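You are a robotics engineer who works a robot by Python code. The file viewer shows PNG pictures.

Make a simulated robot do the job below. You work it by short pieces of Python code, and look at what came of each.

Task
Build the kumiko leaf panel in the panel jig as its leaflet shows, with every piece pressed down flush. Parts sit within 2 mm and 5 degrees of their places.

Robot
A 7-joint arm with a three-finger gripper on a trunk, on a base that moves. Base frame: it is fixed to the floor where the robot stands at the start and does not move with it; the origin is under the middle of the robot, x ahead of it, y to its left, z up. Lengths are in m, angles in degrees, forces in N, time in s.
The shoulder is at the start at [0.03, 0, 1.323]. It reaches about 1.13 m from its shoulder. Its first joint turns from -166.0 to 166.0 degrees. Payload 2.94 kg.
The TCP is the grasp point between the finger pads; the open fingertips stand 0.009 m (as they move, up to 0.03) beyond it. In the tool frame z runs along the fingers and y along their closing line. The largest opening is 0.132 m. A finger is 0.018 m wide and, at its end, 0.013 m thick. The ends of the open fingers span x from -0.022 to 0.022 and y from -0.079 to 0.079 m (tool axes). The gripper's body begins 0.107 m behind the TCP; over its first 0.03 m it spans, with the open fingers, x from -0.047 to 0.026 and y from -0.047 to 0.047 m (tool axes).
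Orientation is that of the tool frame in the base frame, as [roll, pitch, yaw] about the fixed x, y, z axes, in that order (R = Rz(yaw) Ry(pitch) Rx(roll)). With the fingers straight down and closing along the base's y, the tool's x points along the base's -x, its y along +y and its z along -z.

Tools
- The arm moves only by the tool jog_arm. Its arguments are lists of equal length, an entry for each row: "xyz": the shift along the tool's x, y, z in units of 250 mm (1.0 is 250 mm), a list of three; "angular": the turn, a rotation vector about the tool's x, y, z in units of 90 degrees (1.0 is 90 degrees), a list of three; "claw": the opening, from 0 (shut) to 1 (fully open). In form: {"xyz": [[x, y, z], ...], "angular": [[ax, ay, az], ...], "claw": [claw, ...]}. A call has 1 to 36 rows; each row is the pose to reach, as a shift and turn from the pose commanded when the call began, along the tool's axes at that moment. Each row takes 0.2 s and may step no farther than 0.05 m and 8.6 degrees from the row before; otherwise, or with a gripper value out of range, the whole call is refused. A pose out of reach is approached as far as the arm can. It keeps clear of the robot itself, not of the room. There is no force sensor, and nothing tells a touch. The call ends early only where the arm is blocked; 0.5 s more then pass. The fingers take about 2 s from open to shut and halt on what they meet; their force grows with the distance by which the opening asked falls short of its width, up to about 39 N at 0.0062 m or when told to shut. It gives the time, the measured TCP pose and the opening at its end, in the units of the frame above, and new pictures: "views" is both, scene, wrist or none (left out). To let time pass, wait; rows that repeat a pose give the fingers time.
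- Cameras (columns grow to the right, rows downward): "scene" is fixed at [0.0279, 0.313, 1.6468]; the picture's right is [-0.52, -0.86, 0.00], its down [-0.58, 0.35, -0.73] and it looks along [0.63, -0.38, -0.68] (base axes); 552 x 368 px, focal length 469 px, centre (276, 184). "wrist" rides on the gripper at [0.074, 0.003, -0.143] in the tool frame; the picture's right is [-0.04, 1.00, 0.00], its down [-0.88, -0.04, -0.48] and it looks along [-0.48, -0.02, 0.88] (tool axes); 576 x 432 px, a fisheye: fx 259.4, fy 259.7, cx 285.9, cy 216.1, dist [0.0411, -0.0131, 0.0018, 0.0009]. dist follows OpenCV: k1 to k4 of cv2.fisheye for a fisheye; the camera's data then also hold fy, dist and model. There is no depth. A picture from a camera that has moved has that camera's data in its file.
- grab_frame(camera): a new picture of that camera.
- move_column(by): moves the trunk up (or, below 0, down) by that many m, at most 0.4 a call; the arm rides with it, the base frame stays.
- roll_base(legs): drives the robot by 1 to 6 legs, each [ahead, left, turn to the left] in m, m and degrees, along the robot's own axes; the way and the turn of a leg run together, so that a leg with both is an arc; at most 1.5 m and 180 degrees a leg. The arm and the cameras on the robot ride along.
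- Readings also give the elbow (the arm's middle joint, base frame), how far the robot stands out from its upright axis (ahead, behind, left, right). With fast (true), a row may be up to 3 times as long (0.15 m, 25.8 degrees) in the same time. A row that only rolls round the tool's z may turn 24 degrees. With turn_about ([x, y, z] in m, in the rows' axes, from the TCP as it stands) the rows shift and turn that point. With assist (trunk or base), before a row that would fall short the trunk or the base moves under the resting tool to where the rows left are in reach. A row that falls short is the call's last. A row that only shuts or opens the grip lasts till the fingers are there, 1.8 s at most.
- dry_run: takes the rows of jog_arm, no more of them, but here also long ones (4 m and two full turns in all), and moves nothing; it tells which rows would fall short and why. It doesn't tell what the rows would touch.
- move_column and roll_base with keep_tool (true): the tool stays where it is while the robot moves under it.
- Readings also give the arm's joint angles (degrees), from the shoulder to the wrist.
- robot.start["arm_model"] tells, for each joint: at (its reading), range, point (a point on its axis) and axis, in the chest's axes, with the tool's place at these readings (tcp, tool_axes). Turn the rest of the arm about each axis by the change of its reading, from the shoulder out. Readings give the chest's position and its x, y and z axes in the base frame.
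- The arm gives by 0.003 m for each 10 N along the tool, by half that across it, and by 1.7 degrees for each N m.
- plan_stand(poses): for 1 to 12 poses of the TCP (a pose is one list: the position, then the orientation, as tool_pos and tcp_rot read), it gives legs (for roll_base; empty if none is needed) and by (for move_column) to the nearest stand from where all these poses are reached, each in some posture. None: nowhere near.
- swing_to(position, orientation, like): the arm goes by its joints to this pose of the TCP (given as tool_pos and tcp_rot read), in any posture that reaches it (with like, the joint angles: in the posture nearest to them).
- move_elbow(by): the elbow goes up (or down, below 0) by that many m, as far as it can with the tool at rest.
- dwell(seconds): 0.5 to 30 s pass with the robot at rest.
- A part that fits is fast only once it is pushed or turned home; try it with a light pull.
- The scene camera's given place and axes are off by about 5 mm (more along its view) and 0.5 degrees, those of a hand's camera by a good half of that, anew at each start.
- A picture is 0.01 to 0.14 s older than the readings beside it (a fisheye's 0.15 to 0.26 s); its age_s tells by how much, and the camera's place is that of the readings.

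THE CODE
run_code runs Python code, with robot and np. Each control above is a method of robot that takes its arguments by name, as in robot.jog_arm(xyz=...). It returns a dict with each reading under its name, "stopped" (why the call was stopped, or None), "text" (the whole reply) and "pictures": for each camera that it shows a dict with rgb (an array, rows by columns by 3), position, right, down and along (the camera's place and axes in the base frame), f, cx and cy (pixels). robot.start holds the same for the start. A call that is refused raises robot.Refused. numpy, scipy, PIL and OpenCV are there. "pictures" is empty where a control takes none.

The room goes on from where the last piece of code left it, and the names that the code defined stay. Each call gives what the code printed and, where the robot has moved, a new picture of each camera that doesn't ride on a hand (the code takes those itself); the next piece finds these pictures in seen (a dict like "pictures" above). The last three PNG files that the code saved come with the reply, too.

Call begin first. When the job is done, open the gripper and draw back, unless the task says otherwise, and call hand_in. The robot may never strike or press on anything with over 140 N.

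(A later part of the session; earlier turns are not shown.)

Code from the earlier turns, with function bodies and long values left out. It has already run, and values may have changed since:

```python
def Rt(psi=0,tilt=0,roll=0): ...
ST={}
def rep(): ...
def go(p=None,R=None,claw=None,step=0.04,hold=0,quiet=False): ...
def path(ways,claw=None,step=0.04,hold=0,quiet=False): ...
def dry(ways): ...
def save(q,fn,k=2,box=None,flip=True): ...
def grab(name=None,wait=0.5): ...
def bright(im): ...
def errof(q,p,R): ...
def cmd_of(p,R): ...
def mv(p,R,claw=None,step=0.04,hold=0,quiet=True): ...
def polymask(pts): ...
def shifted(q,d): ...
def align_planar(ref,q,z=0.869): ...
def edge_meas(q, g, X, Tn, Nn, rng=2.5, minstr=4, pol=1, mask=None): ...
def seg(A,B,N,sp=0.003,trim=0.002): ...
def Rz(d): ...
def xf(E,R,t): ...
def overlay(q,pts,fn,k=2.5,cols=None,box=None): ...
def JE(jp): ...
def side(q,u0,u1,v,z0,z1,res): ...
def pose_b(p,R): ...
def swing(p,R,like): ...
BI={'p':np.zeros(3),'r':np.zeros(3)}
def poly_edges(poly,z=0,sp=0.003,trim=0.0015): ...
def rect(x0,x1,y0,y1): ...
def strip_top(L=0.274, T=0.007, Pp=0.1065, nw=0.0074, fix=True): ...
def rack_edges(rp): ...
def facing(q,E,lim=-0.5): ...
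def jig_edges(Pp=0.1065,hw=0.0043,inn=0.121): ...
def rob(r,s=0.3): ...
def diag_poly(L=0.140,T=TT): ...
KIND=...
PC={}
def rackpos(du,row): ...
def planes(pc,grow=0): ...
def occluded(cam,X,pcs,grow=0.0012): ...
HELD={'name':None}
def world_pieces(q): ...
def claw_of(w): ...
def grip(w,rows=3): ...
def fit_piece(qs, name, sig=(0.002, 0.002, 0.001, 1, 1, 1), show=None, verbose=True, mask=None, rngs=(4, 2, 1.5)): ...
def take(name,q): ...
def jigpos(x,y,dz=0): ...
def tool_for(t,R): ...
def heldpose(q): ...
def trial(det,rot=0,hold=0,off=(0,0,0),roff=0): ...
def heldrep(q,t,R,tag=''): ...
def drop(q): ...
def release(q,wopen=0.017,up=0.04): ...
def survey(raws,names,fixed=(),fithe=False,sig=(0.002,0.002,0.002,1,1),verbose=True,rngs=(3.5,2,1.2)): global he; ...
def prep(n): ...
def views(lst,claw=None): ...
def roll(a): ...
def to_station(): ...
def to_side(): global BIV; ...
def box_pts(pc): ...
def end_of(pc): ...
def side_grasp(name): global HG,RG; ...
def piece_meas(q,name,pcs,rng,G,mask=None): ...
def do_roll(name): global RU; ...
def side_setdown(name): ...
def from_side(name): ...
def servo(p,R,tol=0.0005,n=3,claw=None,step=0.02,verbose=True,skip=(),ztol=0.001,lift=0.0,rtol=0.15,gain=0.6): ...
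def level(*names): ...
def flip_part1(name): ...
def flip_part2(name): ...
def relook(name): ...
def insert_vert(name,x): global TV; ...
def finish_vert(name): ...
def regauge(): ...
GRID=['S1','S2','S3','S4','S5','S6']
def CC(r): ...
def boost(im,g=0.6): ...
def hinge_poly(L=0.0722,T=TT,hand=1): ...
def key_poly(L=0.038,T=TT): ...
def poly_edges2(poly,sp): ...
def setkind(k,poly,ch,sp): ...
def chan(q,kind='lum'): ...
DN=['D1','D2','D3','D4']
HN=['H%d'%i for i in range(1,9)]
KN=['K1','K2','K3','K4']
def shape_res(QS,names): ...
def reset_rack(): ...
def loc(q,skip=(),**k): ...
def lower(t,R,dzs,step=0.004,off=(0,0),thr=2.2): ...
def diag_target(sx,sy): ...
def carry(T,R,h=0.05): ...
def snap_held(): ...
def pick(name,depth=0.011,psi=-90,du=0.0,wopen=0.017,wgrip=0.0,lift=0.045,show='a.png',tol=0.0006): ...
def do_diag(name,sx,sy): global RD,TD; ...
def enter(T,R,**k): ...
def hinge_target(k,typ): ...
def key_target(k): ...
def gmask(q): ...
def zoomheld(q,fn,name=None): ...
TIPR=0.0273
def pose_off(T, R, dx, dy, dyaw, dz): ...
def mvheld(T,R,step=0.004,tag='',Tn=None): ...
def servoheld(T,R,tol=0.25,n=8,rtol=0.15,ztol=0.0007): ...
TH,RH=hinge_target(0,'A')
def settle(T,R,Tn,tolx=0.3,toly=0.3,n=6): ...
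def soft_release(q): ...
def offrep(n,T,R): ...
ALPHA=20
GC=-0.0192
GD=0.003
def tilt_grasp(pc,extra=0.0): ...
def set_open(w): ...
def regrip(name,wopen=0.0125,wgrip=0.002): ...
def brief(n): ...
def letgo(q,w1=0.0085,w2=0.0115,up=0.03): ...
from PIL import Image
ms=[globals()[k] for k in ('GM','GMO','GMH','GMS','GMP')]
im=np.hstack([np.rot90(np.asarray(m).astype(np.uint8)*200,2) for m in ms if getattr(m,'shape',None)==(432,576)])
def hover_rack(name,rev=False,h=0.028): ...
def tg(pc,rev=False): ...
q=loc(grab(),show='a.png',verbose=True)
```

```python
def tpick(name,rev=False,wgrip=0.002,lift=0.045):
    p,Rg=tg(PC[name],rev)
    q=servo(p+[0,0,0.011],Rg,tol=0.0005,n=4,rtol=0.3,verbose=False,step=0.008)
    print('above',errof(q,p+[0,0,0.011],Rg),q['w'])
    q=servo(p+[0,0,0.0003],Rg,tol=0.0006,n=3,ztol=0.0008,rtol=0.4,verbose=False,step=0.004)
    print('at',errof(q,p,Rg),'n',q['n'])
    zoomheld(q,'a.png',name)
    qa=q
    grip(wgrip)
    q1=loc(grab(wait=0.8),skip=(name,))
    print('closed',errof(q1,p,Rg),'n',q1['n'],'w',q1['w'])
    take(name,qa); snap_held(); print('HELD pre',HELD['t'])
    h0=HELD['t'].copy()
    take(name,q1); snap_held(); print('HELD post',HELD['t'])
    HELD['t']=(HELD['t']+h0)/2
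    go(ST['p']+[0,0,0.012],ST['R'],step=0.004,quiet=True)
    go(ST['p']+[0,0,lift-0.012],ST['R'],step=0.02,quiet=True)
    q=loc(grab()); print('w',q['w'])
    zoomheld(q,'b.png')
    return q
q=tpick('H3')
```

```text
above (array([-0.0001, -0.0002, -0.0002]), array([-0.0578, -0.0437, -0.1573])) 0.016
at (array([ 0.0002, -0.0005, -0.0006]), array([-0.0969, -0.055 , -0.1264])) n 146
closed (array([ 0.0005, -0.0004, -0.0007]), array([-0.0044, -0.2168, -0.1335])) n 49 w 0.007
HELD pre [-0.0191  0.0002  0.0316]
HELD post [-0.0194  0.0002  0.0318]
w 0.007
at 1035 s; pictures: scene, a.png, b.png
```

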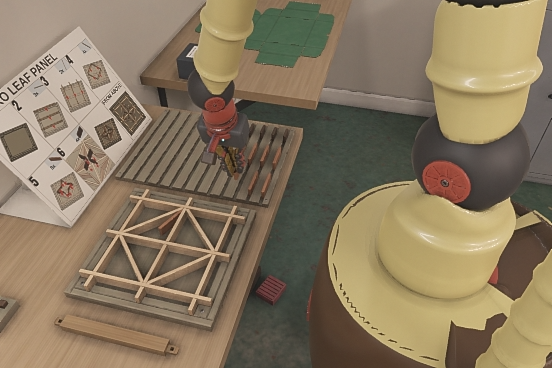

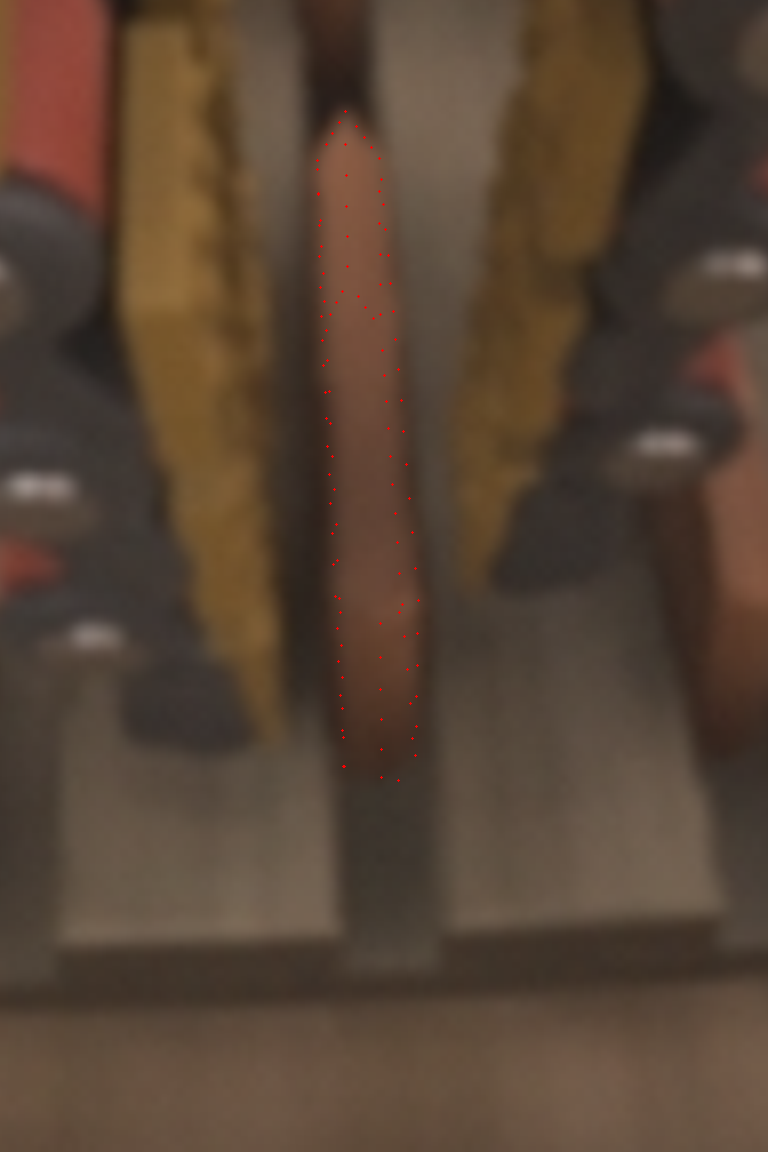

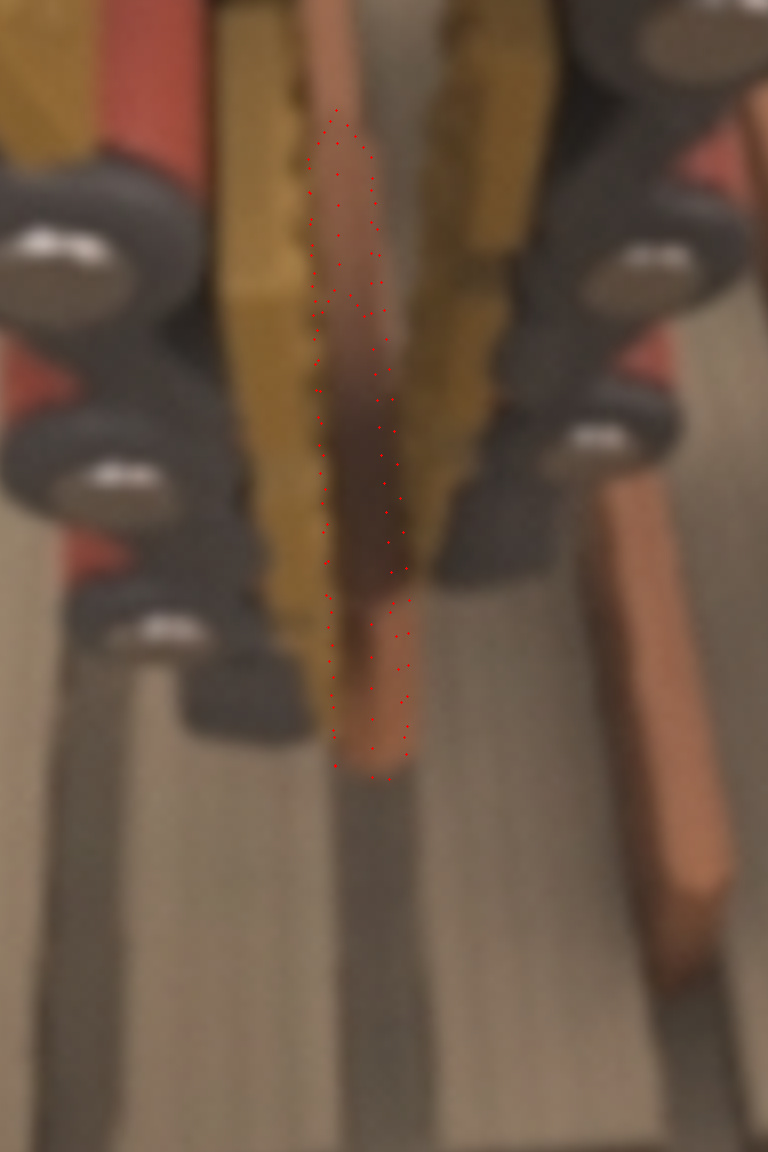

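```python
HELD['R']=HELD['R']@Rz(0.45)
def curpsi():
    R=ST['R']; y=R[:,1]
    return np.degrees(np.arctan2(y[1],y[0]))-90
def wrap(a): return (a+180)%360-180
def travel(p,psi,tilt,z=0.985,psi0=None,tilt0=None):
    # up, across (turning psi without wrapping), stays at height z
    a=ST['p']-BI['p']
    if psi0 is None: psi0=wrap(curpsi())
    if tilt0 is None: tilt0=np.degrees(np.arcsin(-ST['R'][2,0]))
    ways=[cmd_of([a[0],a[1],max(z,a[2])],Rt(psi0,tilt0))]
    n=max(1,int(np.ceil(abs(psi-psi0)/30)))
    for i in range(1,n+1):
        f=i/n
        ways.append(cmd_of([a[0]+(p[0]-a[0])*f,a[1]+(p[1]-a[1])*f,z],Rt(psi0+(psi-psi0)*f,tilt0+(tilt-tilt0)*f)))
    path(ways,quiet=True)
    print('joints',ST['r']['joint angles'])
print(curpsi(),np.degrees(np.arcsin(-ST['R'][2,0])))
TH,RH=hinge_target(1,'A')
Ta,Ra=pose_off(TH,RH,-1.8,0,0,0)
p,Rg=tool_for(Ta,Ra)
travel(p,-22.6,20)
q=servoheld(Ta+[0,0,0.034],Ra,tol=0.6,n=3,rtol=0.3,ztol=0.001)
q=loc(grab()); heldrep(q,TH,RH); rep()
zoomheld(q,'a.png'); save(q,'b.png',2)
```

```text
0.19367067353192624 19.999999999999993
joints [2.5, 14.3, 37.4, 108.0, -78.3, 6.7, 97.0]
 piece off mm [-1.54  0.21 34.64] deg [-0.02 -0.12  0.13] w 0.007 res 0.20
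t 1044.2 p [0.3205 0.6448 0.9434] err mm [2.  0.1 2. ] rot err [ 0.07 -0.13 -0.26] w 0.007 q [2.7, 10.3, 53.5, 96.4, -82.7, 6.8, 101.7]
at 1044 s; pictures: scene, a.png, b.png
```

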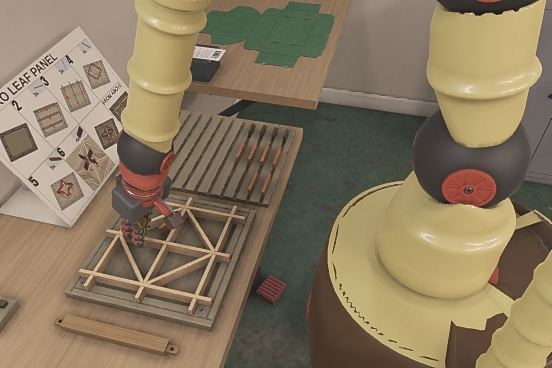

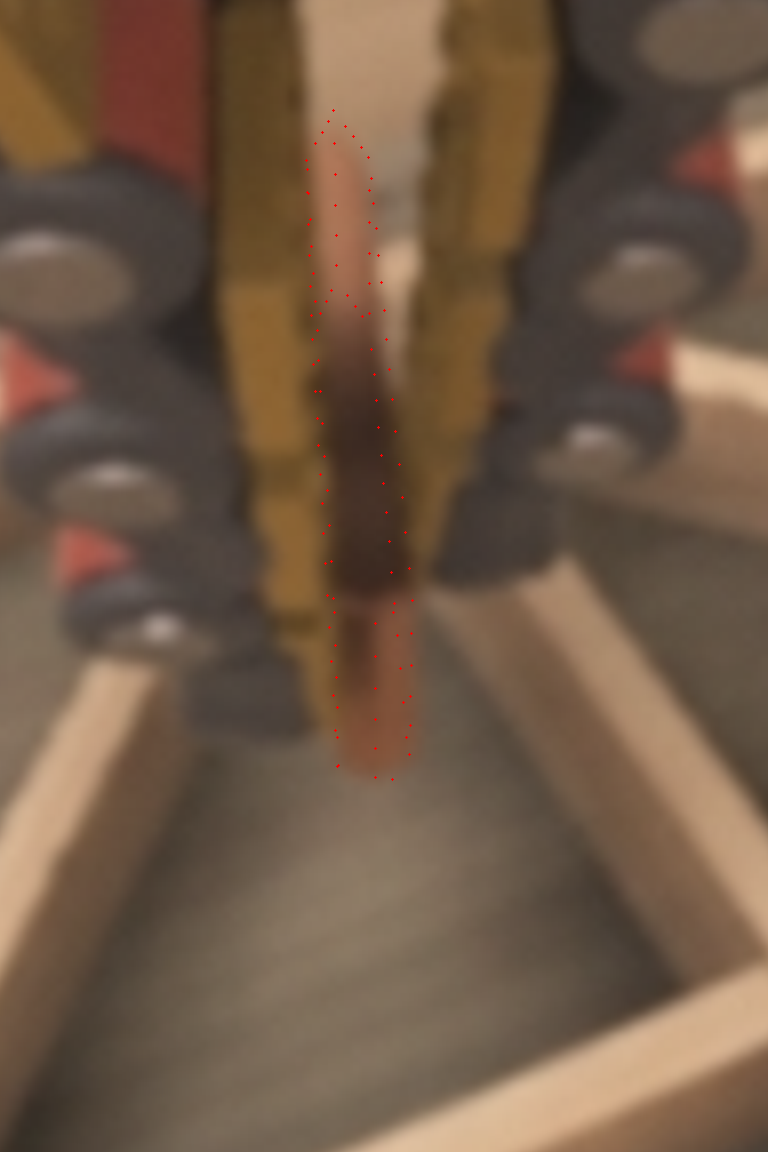

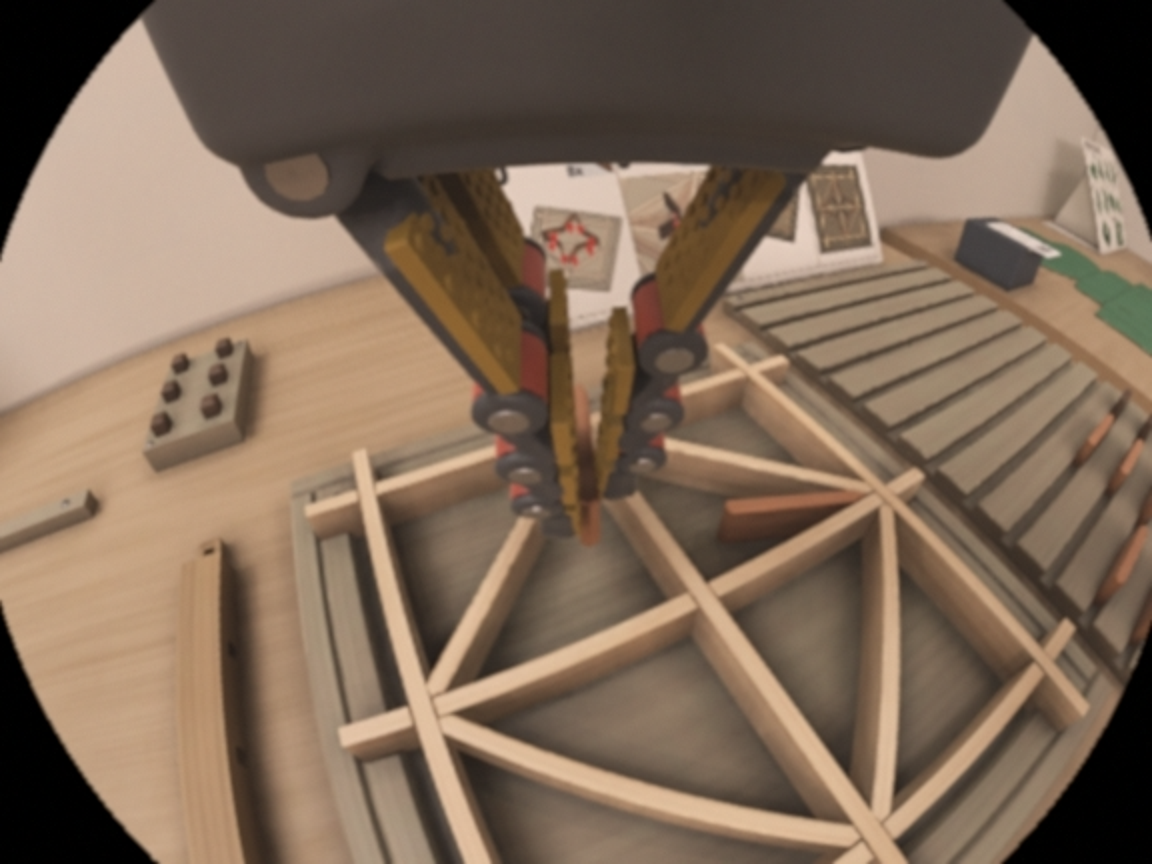

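```python
def curpsi():
    y=ST['R'][:,1]
    return wrap(np.degrees(np.arctan2(y[1],y[0]))-180)
print(curpsi())
r=enter(Ta,Ra,tol=0.4,off=(0,0),ytol=0.25)
print(type(r), r if not isinstance(r,(dict,tuple)) else '')
q=loc(grab()); heldrep(q,TH,RH); rep()
zoomheld(q,'a.png')
```

```text
-22.769283935392707
try 0 hover piece off mm [ 0.13  0.25 25.27] deg [-0.01 -0.11  0.13] w 0.007 res 0.20
dz 21.5 piece off mm [ 0.18  0.16 21.53] deg [-0.04 -0.04  0.12] w 0.007 res 0.21
dz 18.5 piece off mm [-0.52  0.08 18.42] deg [-0.04 -0.13  0.14] w 0.007 res 0.21
<class 'tuple'> 
 piece off mm [-2.33  0.08 18.42] deg [-0.04 -0.13  0.14] w 0.007 res 0.21
t 1050.0 p [0.3202 0.6447 0.9283] err mm [1.8 0.9 2.5] rot err [ 0.03 -0.22 -0.2 ] w 0.007 q [2.6, 9.3, 58.7, 92.3, -83.8, 6.8, 102.9]
at 1050 s; pictures: scene, a.png
```

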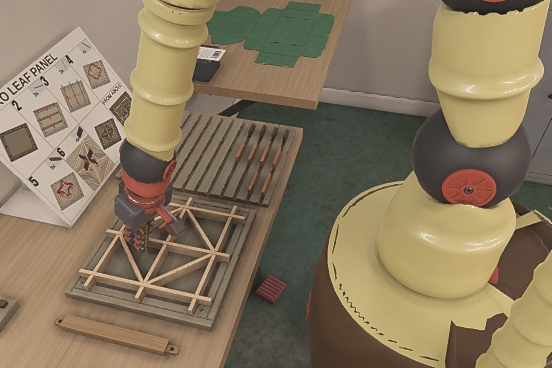

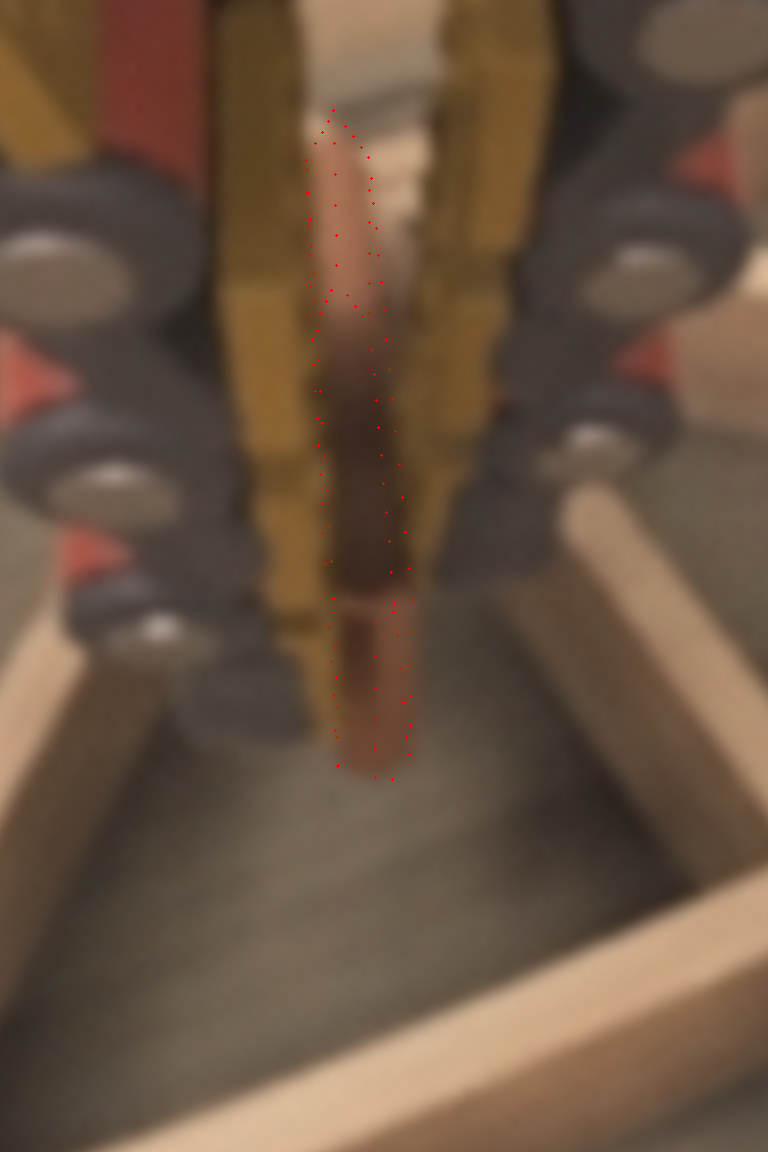

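```python
r=lower(Ta,Ra,[12,6,2.5])
q=loc(grab()); heldrep(q,TH,RH)
q=settle(*pose_off(TH,RH,0.3,0,-0.15,1.2),(TH,RH),tolx=0.45,toly=0.35)
q=loc(grab()); heldrep(q,TH,RH); zoomheld(q,'a.png')
```

```text
dz 12 piece off mm [ 0.06  0.18 12.44] deg [-0.03 -0.11  0.15] w 0.007 res 0.21
dz 6 piece off mm [-0.18 -0.4   6.68] deg [-0.   -0.12  0.15] w 0.007 res 0.22
dz 2.5 piece off mm [-0.21  0.1   2.98] deg [ 0.01 -0.14  0.16] w 0.007 res 0.22
 piece off mm [-2.06  0.24  2.77] deg [ 0.01 -0.14  0.16] w 0.007 res 0.22
settle piece off mm [-0.46  0.24  1.06] deg [-0.08 -0.06  0.11] w 0.007 res 0.22
settle piece off mm [ 0.33 -0.09  1.62] deg [-0.04 -0.08  0.11] w 0.007 res 0.22
 piece off mm [0.46 0.28 1.18] deg [-0.07 -0.08  0.09] w 0.007 res 0.22
at 1056 s; pictures: scene, a.png
```

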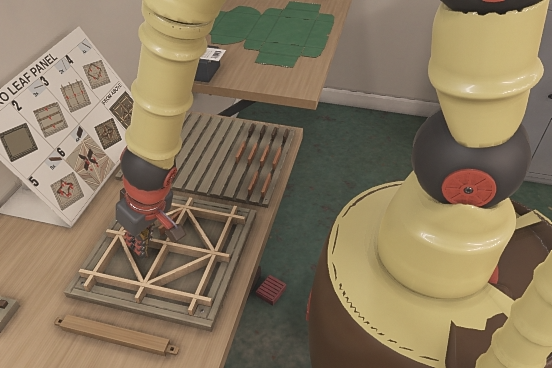

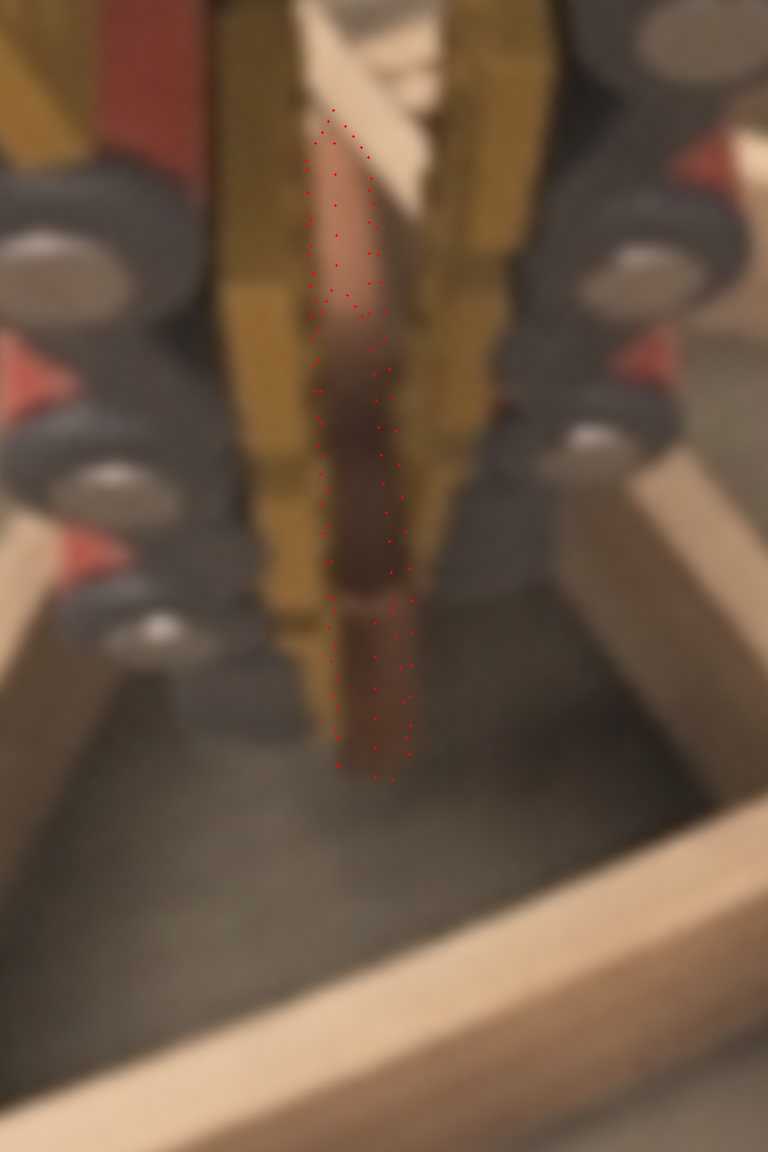

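```python
def setdown(T,R,dz=-0.4):
    q=loc(grab(),sp=0.001)
    e=(heldpose(q)[0][2]-T[2])*1000
    d=min(dz-e,-0.9)
    go(ST['p']+[0,0,d/1000],ST['R'],quiet=True)
    q=loc(grab(),sp=0.001); heldrep(q,T,R,'down')
    return q
def check(n,T,R,fn='a.png'):
    set_open(0.017)
    q=loc(grab())
    fit_piece(q,n,sig=(0.001,0.001,0.0002,0.1,0.1,1))
    offrep(n,T,R)
    zoomheld(q,fn,n)
    return q
print(heldpose(q))
q=setdown(TH,RH)
n=letgo(q)
q=check(n,TH,RH)
```

```text
(array([0.3327, 0.6731, 0.8871]), array([[ 0.3834, -0.9236, -0.0016],
       [ 0.9236,  0.3834, -0.0008],
       [ 0.0014, -0.0012,  1.    ]]))
down piece off mm [ 0.49 -0.02  0.1 ] deg [-0.07 -0.14  0.08] w 0.007 res 0.21
w 0.0081 tool [0.3216 0.6466 0.909 ]
w 0.0108 tool [0.322  0.6464 0.9092]
fit H3 n 61 res 0.23 d [-1.07  0.61 -0.01] [ 0.   -0.    0.62] sd [0.25 0.05 0.2 ] [0.1  0.1  0.18] t [0.332  0.6722 0.8859]
   H3 off mm [-0.58  0.59 -0.01] deg [ 0.  -0.   0.7]
at 1064 s; pictures: scene, a.png
```

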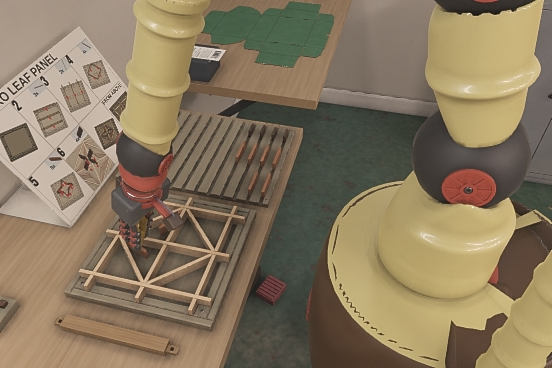

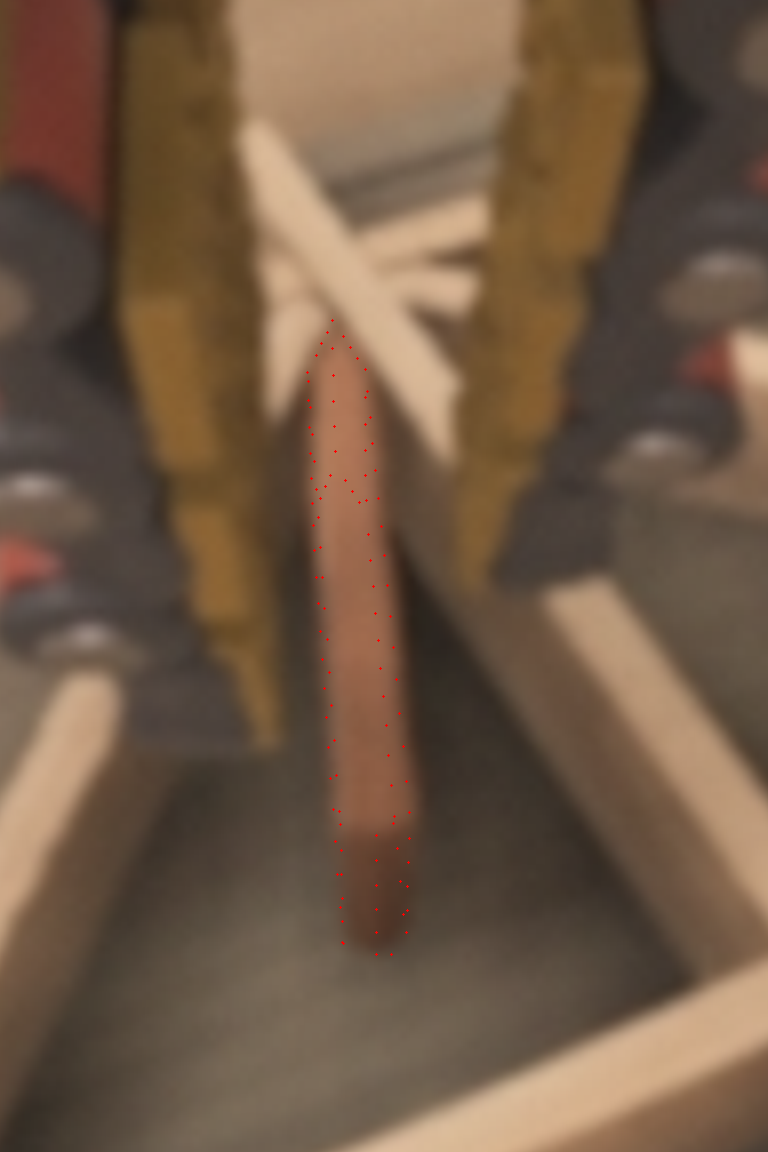

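```python
def topview(xy,psi,z=0.935):
    R=Rt(psi,0)
    p=np.array([xy[0],xy[1],z])-R[:,0]*0.074
    a=ST['p']-BI['p']
    if a[2]<z: mv([a[0],a[1],z],ST['R'])
    mv(p,R)
    return grab()['raw']
a=ST['p']-BI['p']; mv([a[0],a[1],0.96],ST['R'])
raws=[topview(PC['H3']['t'],-22.5), topview(PC['H1']['t'],-22.5),topview(PC['H1']['t'],-100),topview(PC['H3']['t'],-100)]
Q=survey(raws,['H1','H3'],fixed=GRID+DN,sig=(0.002,0.002,0.0002,0.1,1))
offrep('H1',*hinge_target(0,'A'));offrep('H3',*hinge_target(1,'A'))
print(type(Q)); rep()
```

```text
res 0.20 n 2618
   H1 jig xyz mm [65.09 17.7  -0.18] yaw -22.14 slope 0.01
   H3 jig xyz mm [-17.54  64.66  -0.08] yaw 68.15 slope 0.00
   H1 off mm [ 0.38  0.57 -0.18] deg [ 0.   -0.01  0.36]
   H3 off mm [ 0.04  0.25 -0.08] deg [ 0.   -0.    0.65]
<class 'list'>
t 1074.9 p [0.4045 0.6581 0.9363] err mm [ 1.9 -1.2  3.1] rot err [ 0.02  0.1  -0.41] w 0.0158 q [14.6, 47.9, -3.5, 112.6, 0.5, 22.5, 85.0]
at 1075 s; pictures: scene
```

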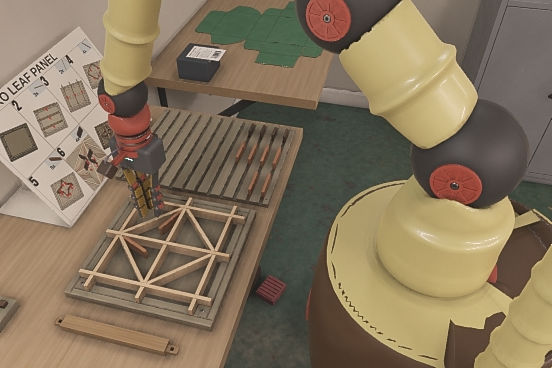

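```python
def travel(p,psi,tilt,z=0.995,psi0=None,via0=True):
    a=ST['p']-BI['p']
    if psi0 is None: psi0=curpsi()
    tilt0=np.degrees(np.arcsin(-ST['R'][2,0]))
    ways=[cmd_of([a[0],a[1],max(z,a[2])],Rt(psi0,tilt0))]
    n=max(2,int(np.ceil(abs(psi-psi0)/30)))
    for i in range(1,n+1):
        f=i/n
        tl=tilt0+(tilt-tilt0)*f
        if via0 and i<n: tl=0
        ways.append(cmd_of([a[0]+(p[0]-a[0])*f,a[1]+(p[1]-a[1])*f,z],Rt(psi0+(psi-psi0)*f,tl)))
    path(ways,quiet=True)
    print('joints',ST['r']['joint angles'])
def hover_rack(name,rev=False,h=0.028):
    p,Rg=tg(PC[name],rev)
    yaw=np.degrees(np.arctan2(PC[name]['R'][1,0],PC[name]['R'][0,0]))
    travel(p,wrap(yaw+90) if rev else wrap(yaw-90),-ALPHA if rev else ALPHA,z=0.97)
    mv(p+[0,0,h],Rg)
    set_open(0.017)
    q=servo(p+[0,0,h],Rg,n=2,tol=0.001,ztol=0.0015,rtol=0.4,verbose=True)
    return q
q=hover_rack('H5')
q=tpick('H5')
```

```text
joints [28.7, 25.4, 15.4, 124.9, -76.4, 17.7, 135.6]
  servo 0 [-2.    1.7   0.34] [ 0.03 -0.15  0.01] n 135 res 0.20 yawbias 0.31
  servo 1 [ 0.57  0.93 -0.21] [ 0.09 -0.19  0.01] n 129 res 0.22 yawbias 0.31
above (array([ 0.    , -0.0004,  0.0002]), array([ 0.0957, -0.1188, -0.0458])) 0.0158
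at (array([-0.0002,  0.    , -0.0002]), array([ 0.099 , -0.1631, -0.0414])) n 95
closed (array([ 0.0001,  0.0006, -0.0004]), array([ 0.2154, -0.231 ,  0.1293])) n 0 w 0.0069
HELD pre [-0.0189  0.0002  0.0311]
HELD post [-0.0192  0.0002  0.0314]
w 0.0069
at 1089 s; pictures: scene, a.png, b.png
```

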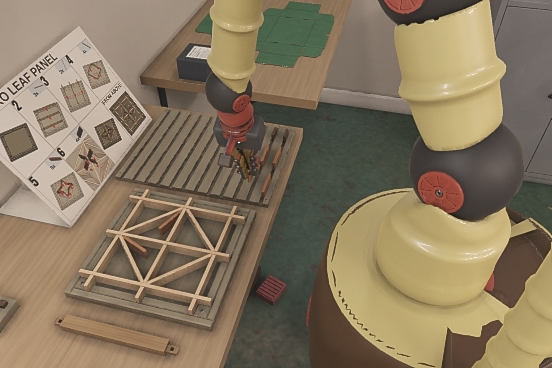

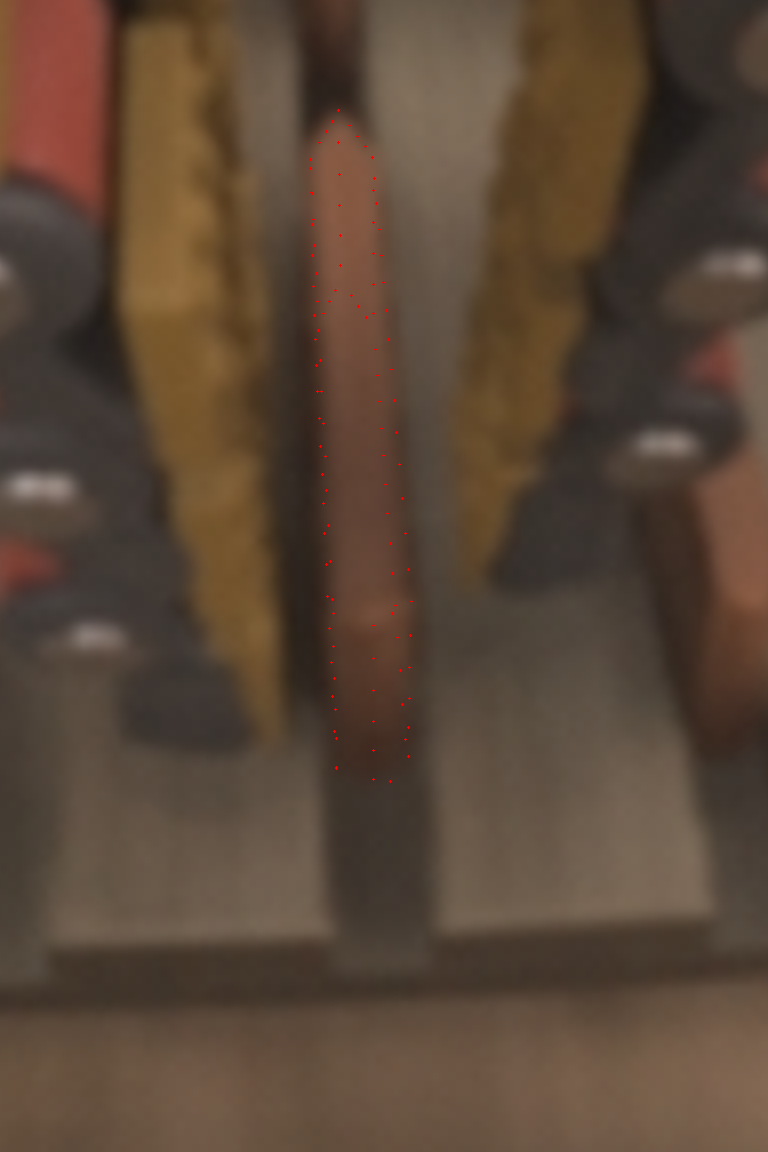

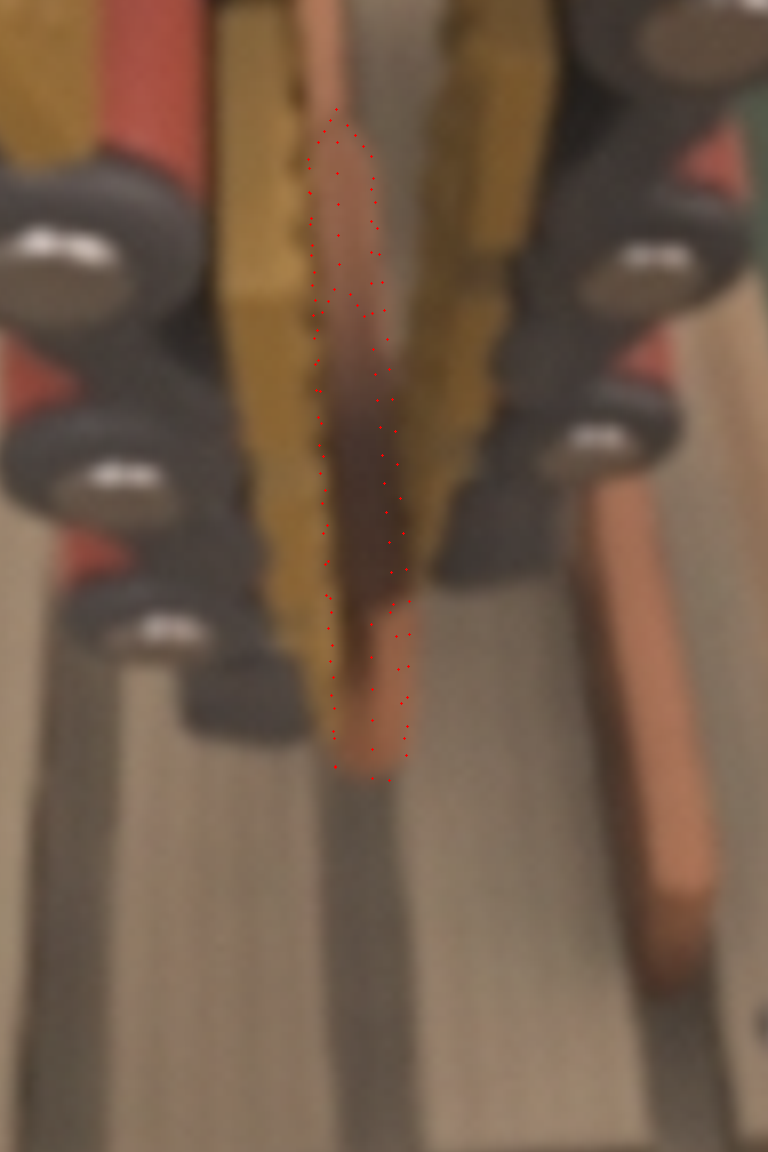

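```python
def handfix(yaw=0.8,y=0.15):
    HELD['t']=HELD['t']+HELD['R'][:,1]*y/1000
    HELD['R']=HELD['R']@Rz(yaw)
def hover_place(T,R,psi,tilt,dx=-1.8,dyaw=0):
    Ta,Ra=pose_off(T,R,dx,0,dyaw,0)
    p,Rg=tool_for(Ta,Ra)
    travel(p,psi,tilt)
    q=servoheld(Ta+[0,0,0.034],Ra,tol=0.8,n=3,rtol=0.3,ztol=0.001)
    q=loc(grab()); heldrep(q,T,R); rep()
    return Ta,Ra,q
handfix()
TH,RH=hinge_target(2,'A')
Ta,Ra,q=hover_place(TH,RH,66.6,20)
r=enter(Ta,Ra,tol=0.4,off=(0,0),ytol=0.25)
print(r[0] if isinstance(r[0],(bool,np.bool_)) else [type(x) for x in r])
q=loc(grab()); zoomheld(q,'a.png'); save(q,'b.png',2)
```

```text
joints [17.6, 28.9, 6.9, 126.1, 53.5, 25.3, -134.5]
 piece off mm [-1.12  0.39 34.05] deg [ 0.04 -0.36  0.01] w 0.0069 res 0.23
t 1102.7 p [0.3141 0.5791 0.9432] err mm [2.3 0.1 2.2] rot err [ 0.13  0.3  -0.28] w 0.0069 q [17.5, 32.4, 13.1, 121.8, 64.0, 22.5, -146.0]
try 0 hover piece off mm [ 0.06 -0.01 25.78] deg [ 0.07 -0.32  0.04] w 0.0069 res 0.23
dz 21.5 piece off mm [-0.37 -0.29 21.5 ] deg [ 0.04 -0.29  0.03] w 0.0069 res 0.24
dz 18.5 piece off mm [ 0.51  0.   18.75] deg [ 0.04 -0.31  0.01] w 0.0069 res 0.24
True
at 1112 s; pictures: scene, a.png, b.png
```

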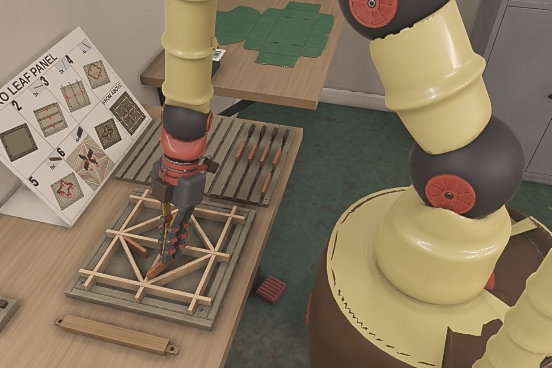

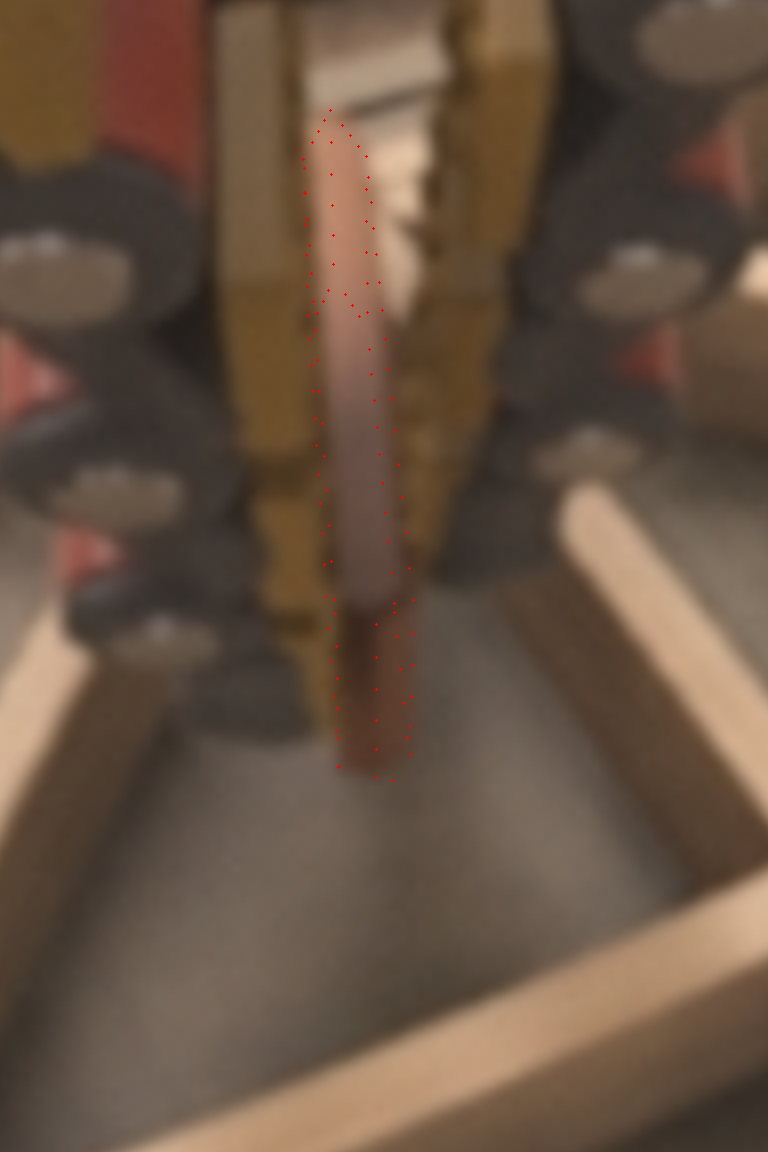

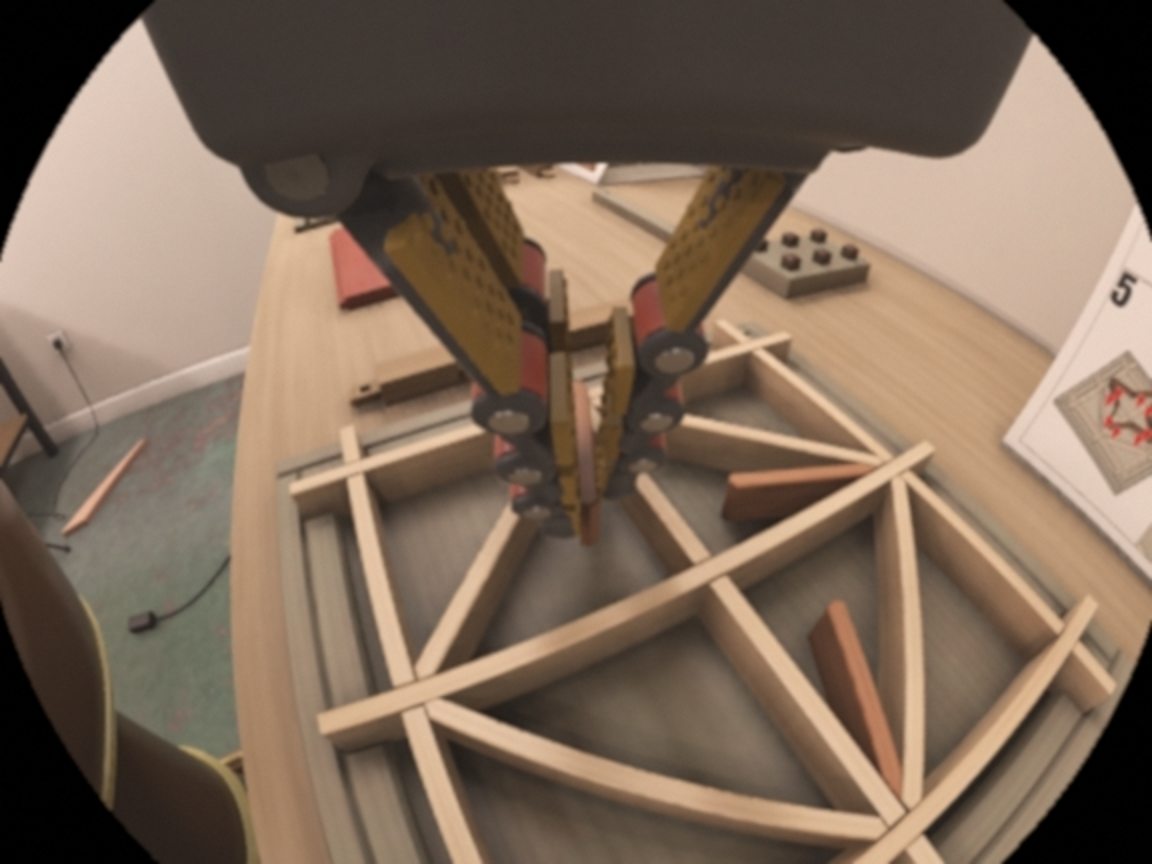

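```python
r=lower(Ta,Ra,[12,6,2.5])
q=settle(*pose_off(TH,RH,0.4,0.1,-0.15,1.2),(TH,RH),tolx=0.45,toly=0.35)
q=loc(grab()); heldrep(q,TH,RH); zoomheld(q,'b.png')
e,er=heldrep(q,TH,RH)
if abs(e[0])<1.0 and abs(e[1])<0.8 and e[2]<2.5:
    q=setdown(TH,RH)
    n=letgo(q)
    q=check(n,TH,RH)
```

```text
dz 12 piece off mm [-0.28 -0.01 11.63] deg [ 0.08 -0.35  0.04] w 0.0069 res 0.25
dz 6 piece off mm [ 0.28 -0.11  5.44] deg [ 0.07 -0.35  0.03] w 0.0069 res 0.26
dz 2.5 piece off mm [0.22 0.3  2.46] deg [ 0.07 -0.32  0.04] w 0.0069 res 0.27
settle piece off mm [0.25 0.08 1.11] deg [ 0.05 -0.34  0.04] w 0.0069 res 0.27
 piece off mm [0.17 0.09 1.13] deg [ 0.06 -0.35  0.03] w 0.0069 res 0.27
 piece off mm [0.17 0.09 1.13] deg [ 0.06 -0.35  0.03] w 0.0069 res 0.27
down piece off mm [ 0.57  0.13 -0.21] deg [ 0.06 -0.33  0.05] w 0.0069 res 0.28
w 0.0079 tool [0.3113 0.5801 0.9079]
w 0.011 tool [0.3115 0.5801 0.9084]
fit H5 n 60 res 0.12 d [-0.26  0.08 -0.04] [ 0.   -0.    0.05] sd [0.21 0.05 0.2 ] [0.1  0.1  0.17] t [0.285  0.5907 0.8859]
   H5 off mm [ 0.3   0.22 -0.04] deg [ 0.  -0.   0.1]
at 1125 s; pictures: scene, b.png, a.png
```

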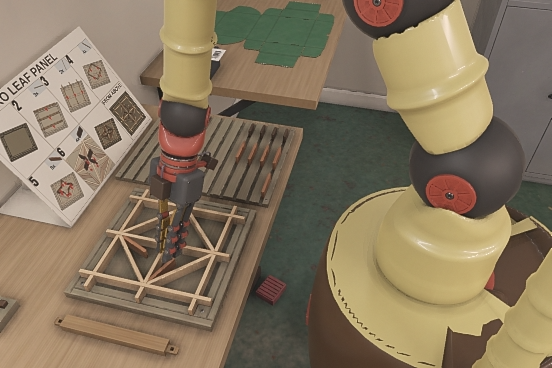

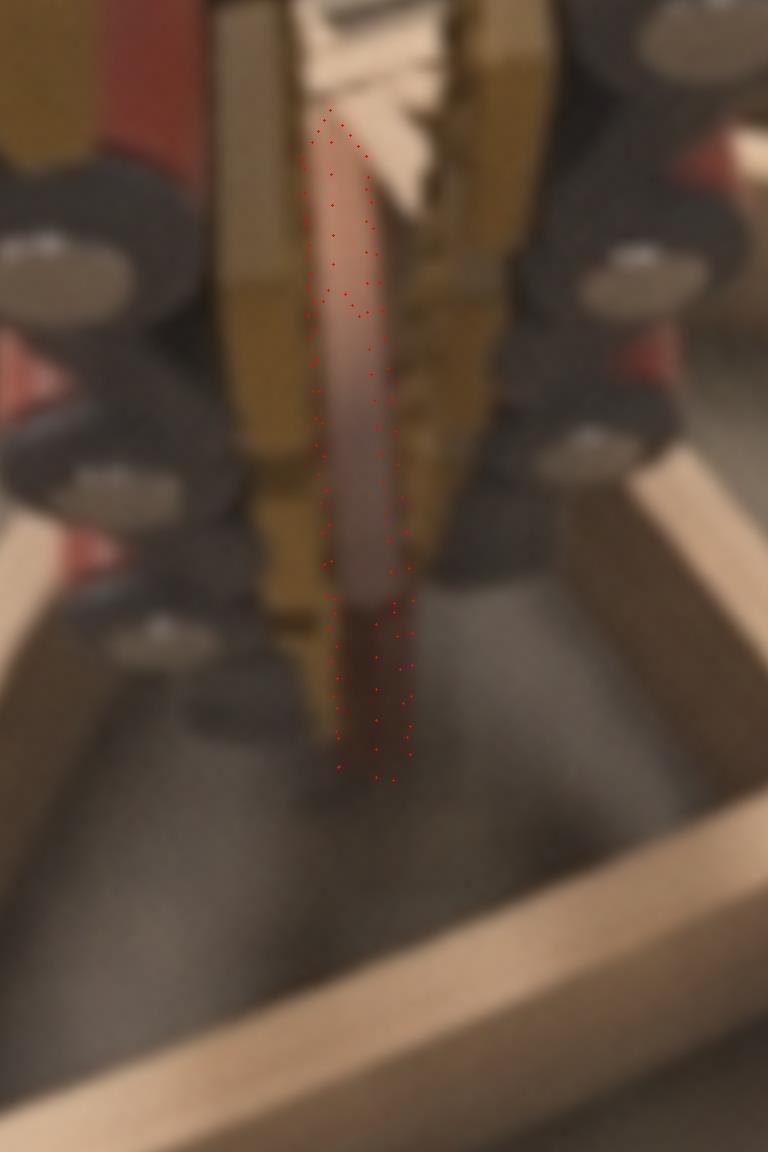

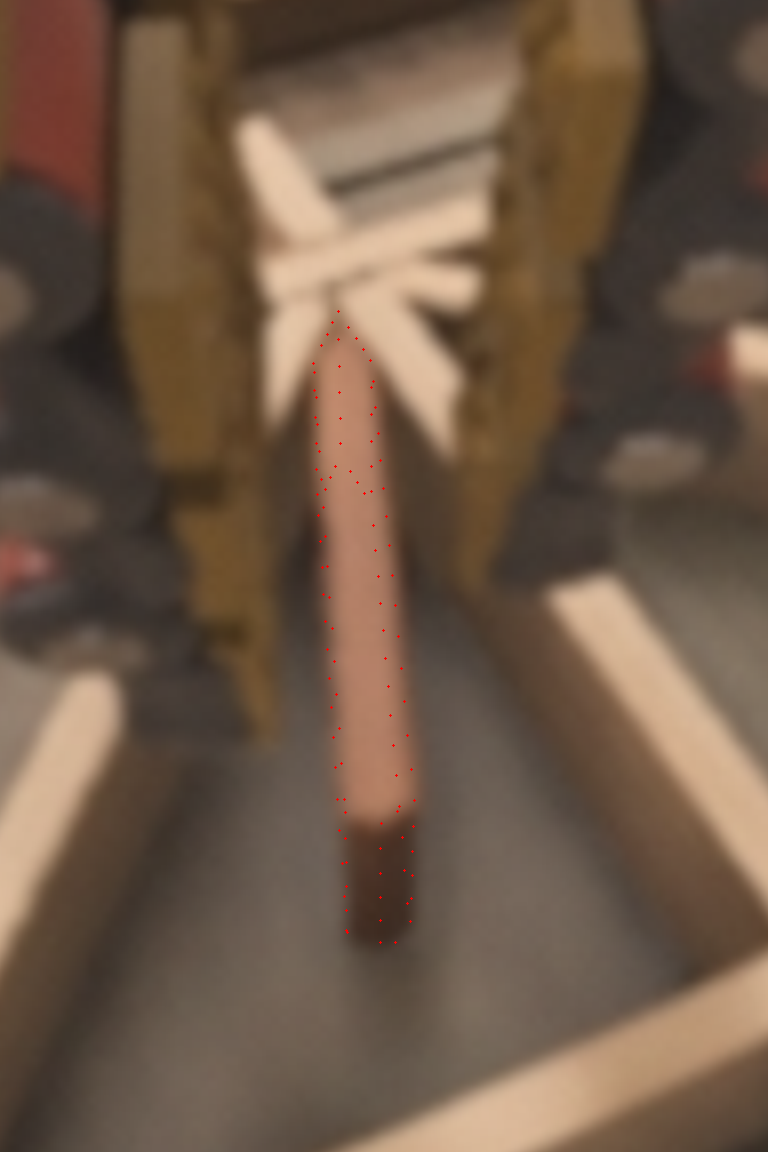

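```python
q=hover_rack('H7',rev=True)
q=loc(grab(),show='a.png',verbose=True); rep()
```

```text
joints [31.0, 14.8, 32.2, 118.9, -78.4, 17.1, -44.6]
  servo 0 [-1.16  1.49 -0.03] [ 0.03 -0.15 -0.1 ] n 365 res 0.17 yawbias 0.31
  servo 1 [-0.05  0.8   0.44] [ 0.09 -0.12 -0.09] n 365 res 0.18 yawbias 0.31
loc n 365 res 0.17 d [ 0.38 -0.27  0.38] [-0.01 -0.01 -0.03] tp [0.5565 0.4557 0.9302]
t 1130.8 p [0.5561 0.4564 0.9303] err mm [ 1.5 -1.   1.9] rot err [-0.09  0.1  -0.23] w 0.0163 q [30.7, 14.4, 42.2, 111.8, -86.7, 17.1, -35.7]
at 1131 s; pictures: scene, a.png
```

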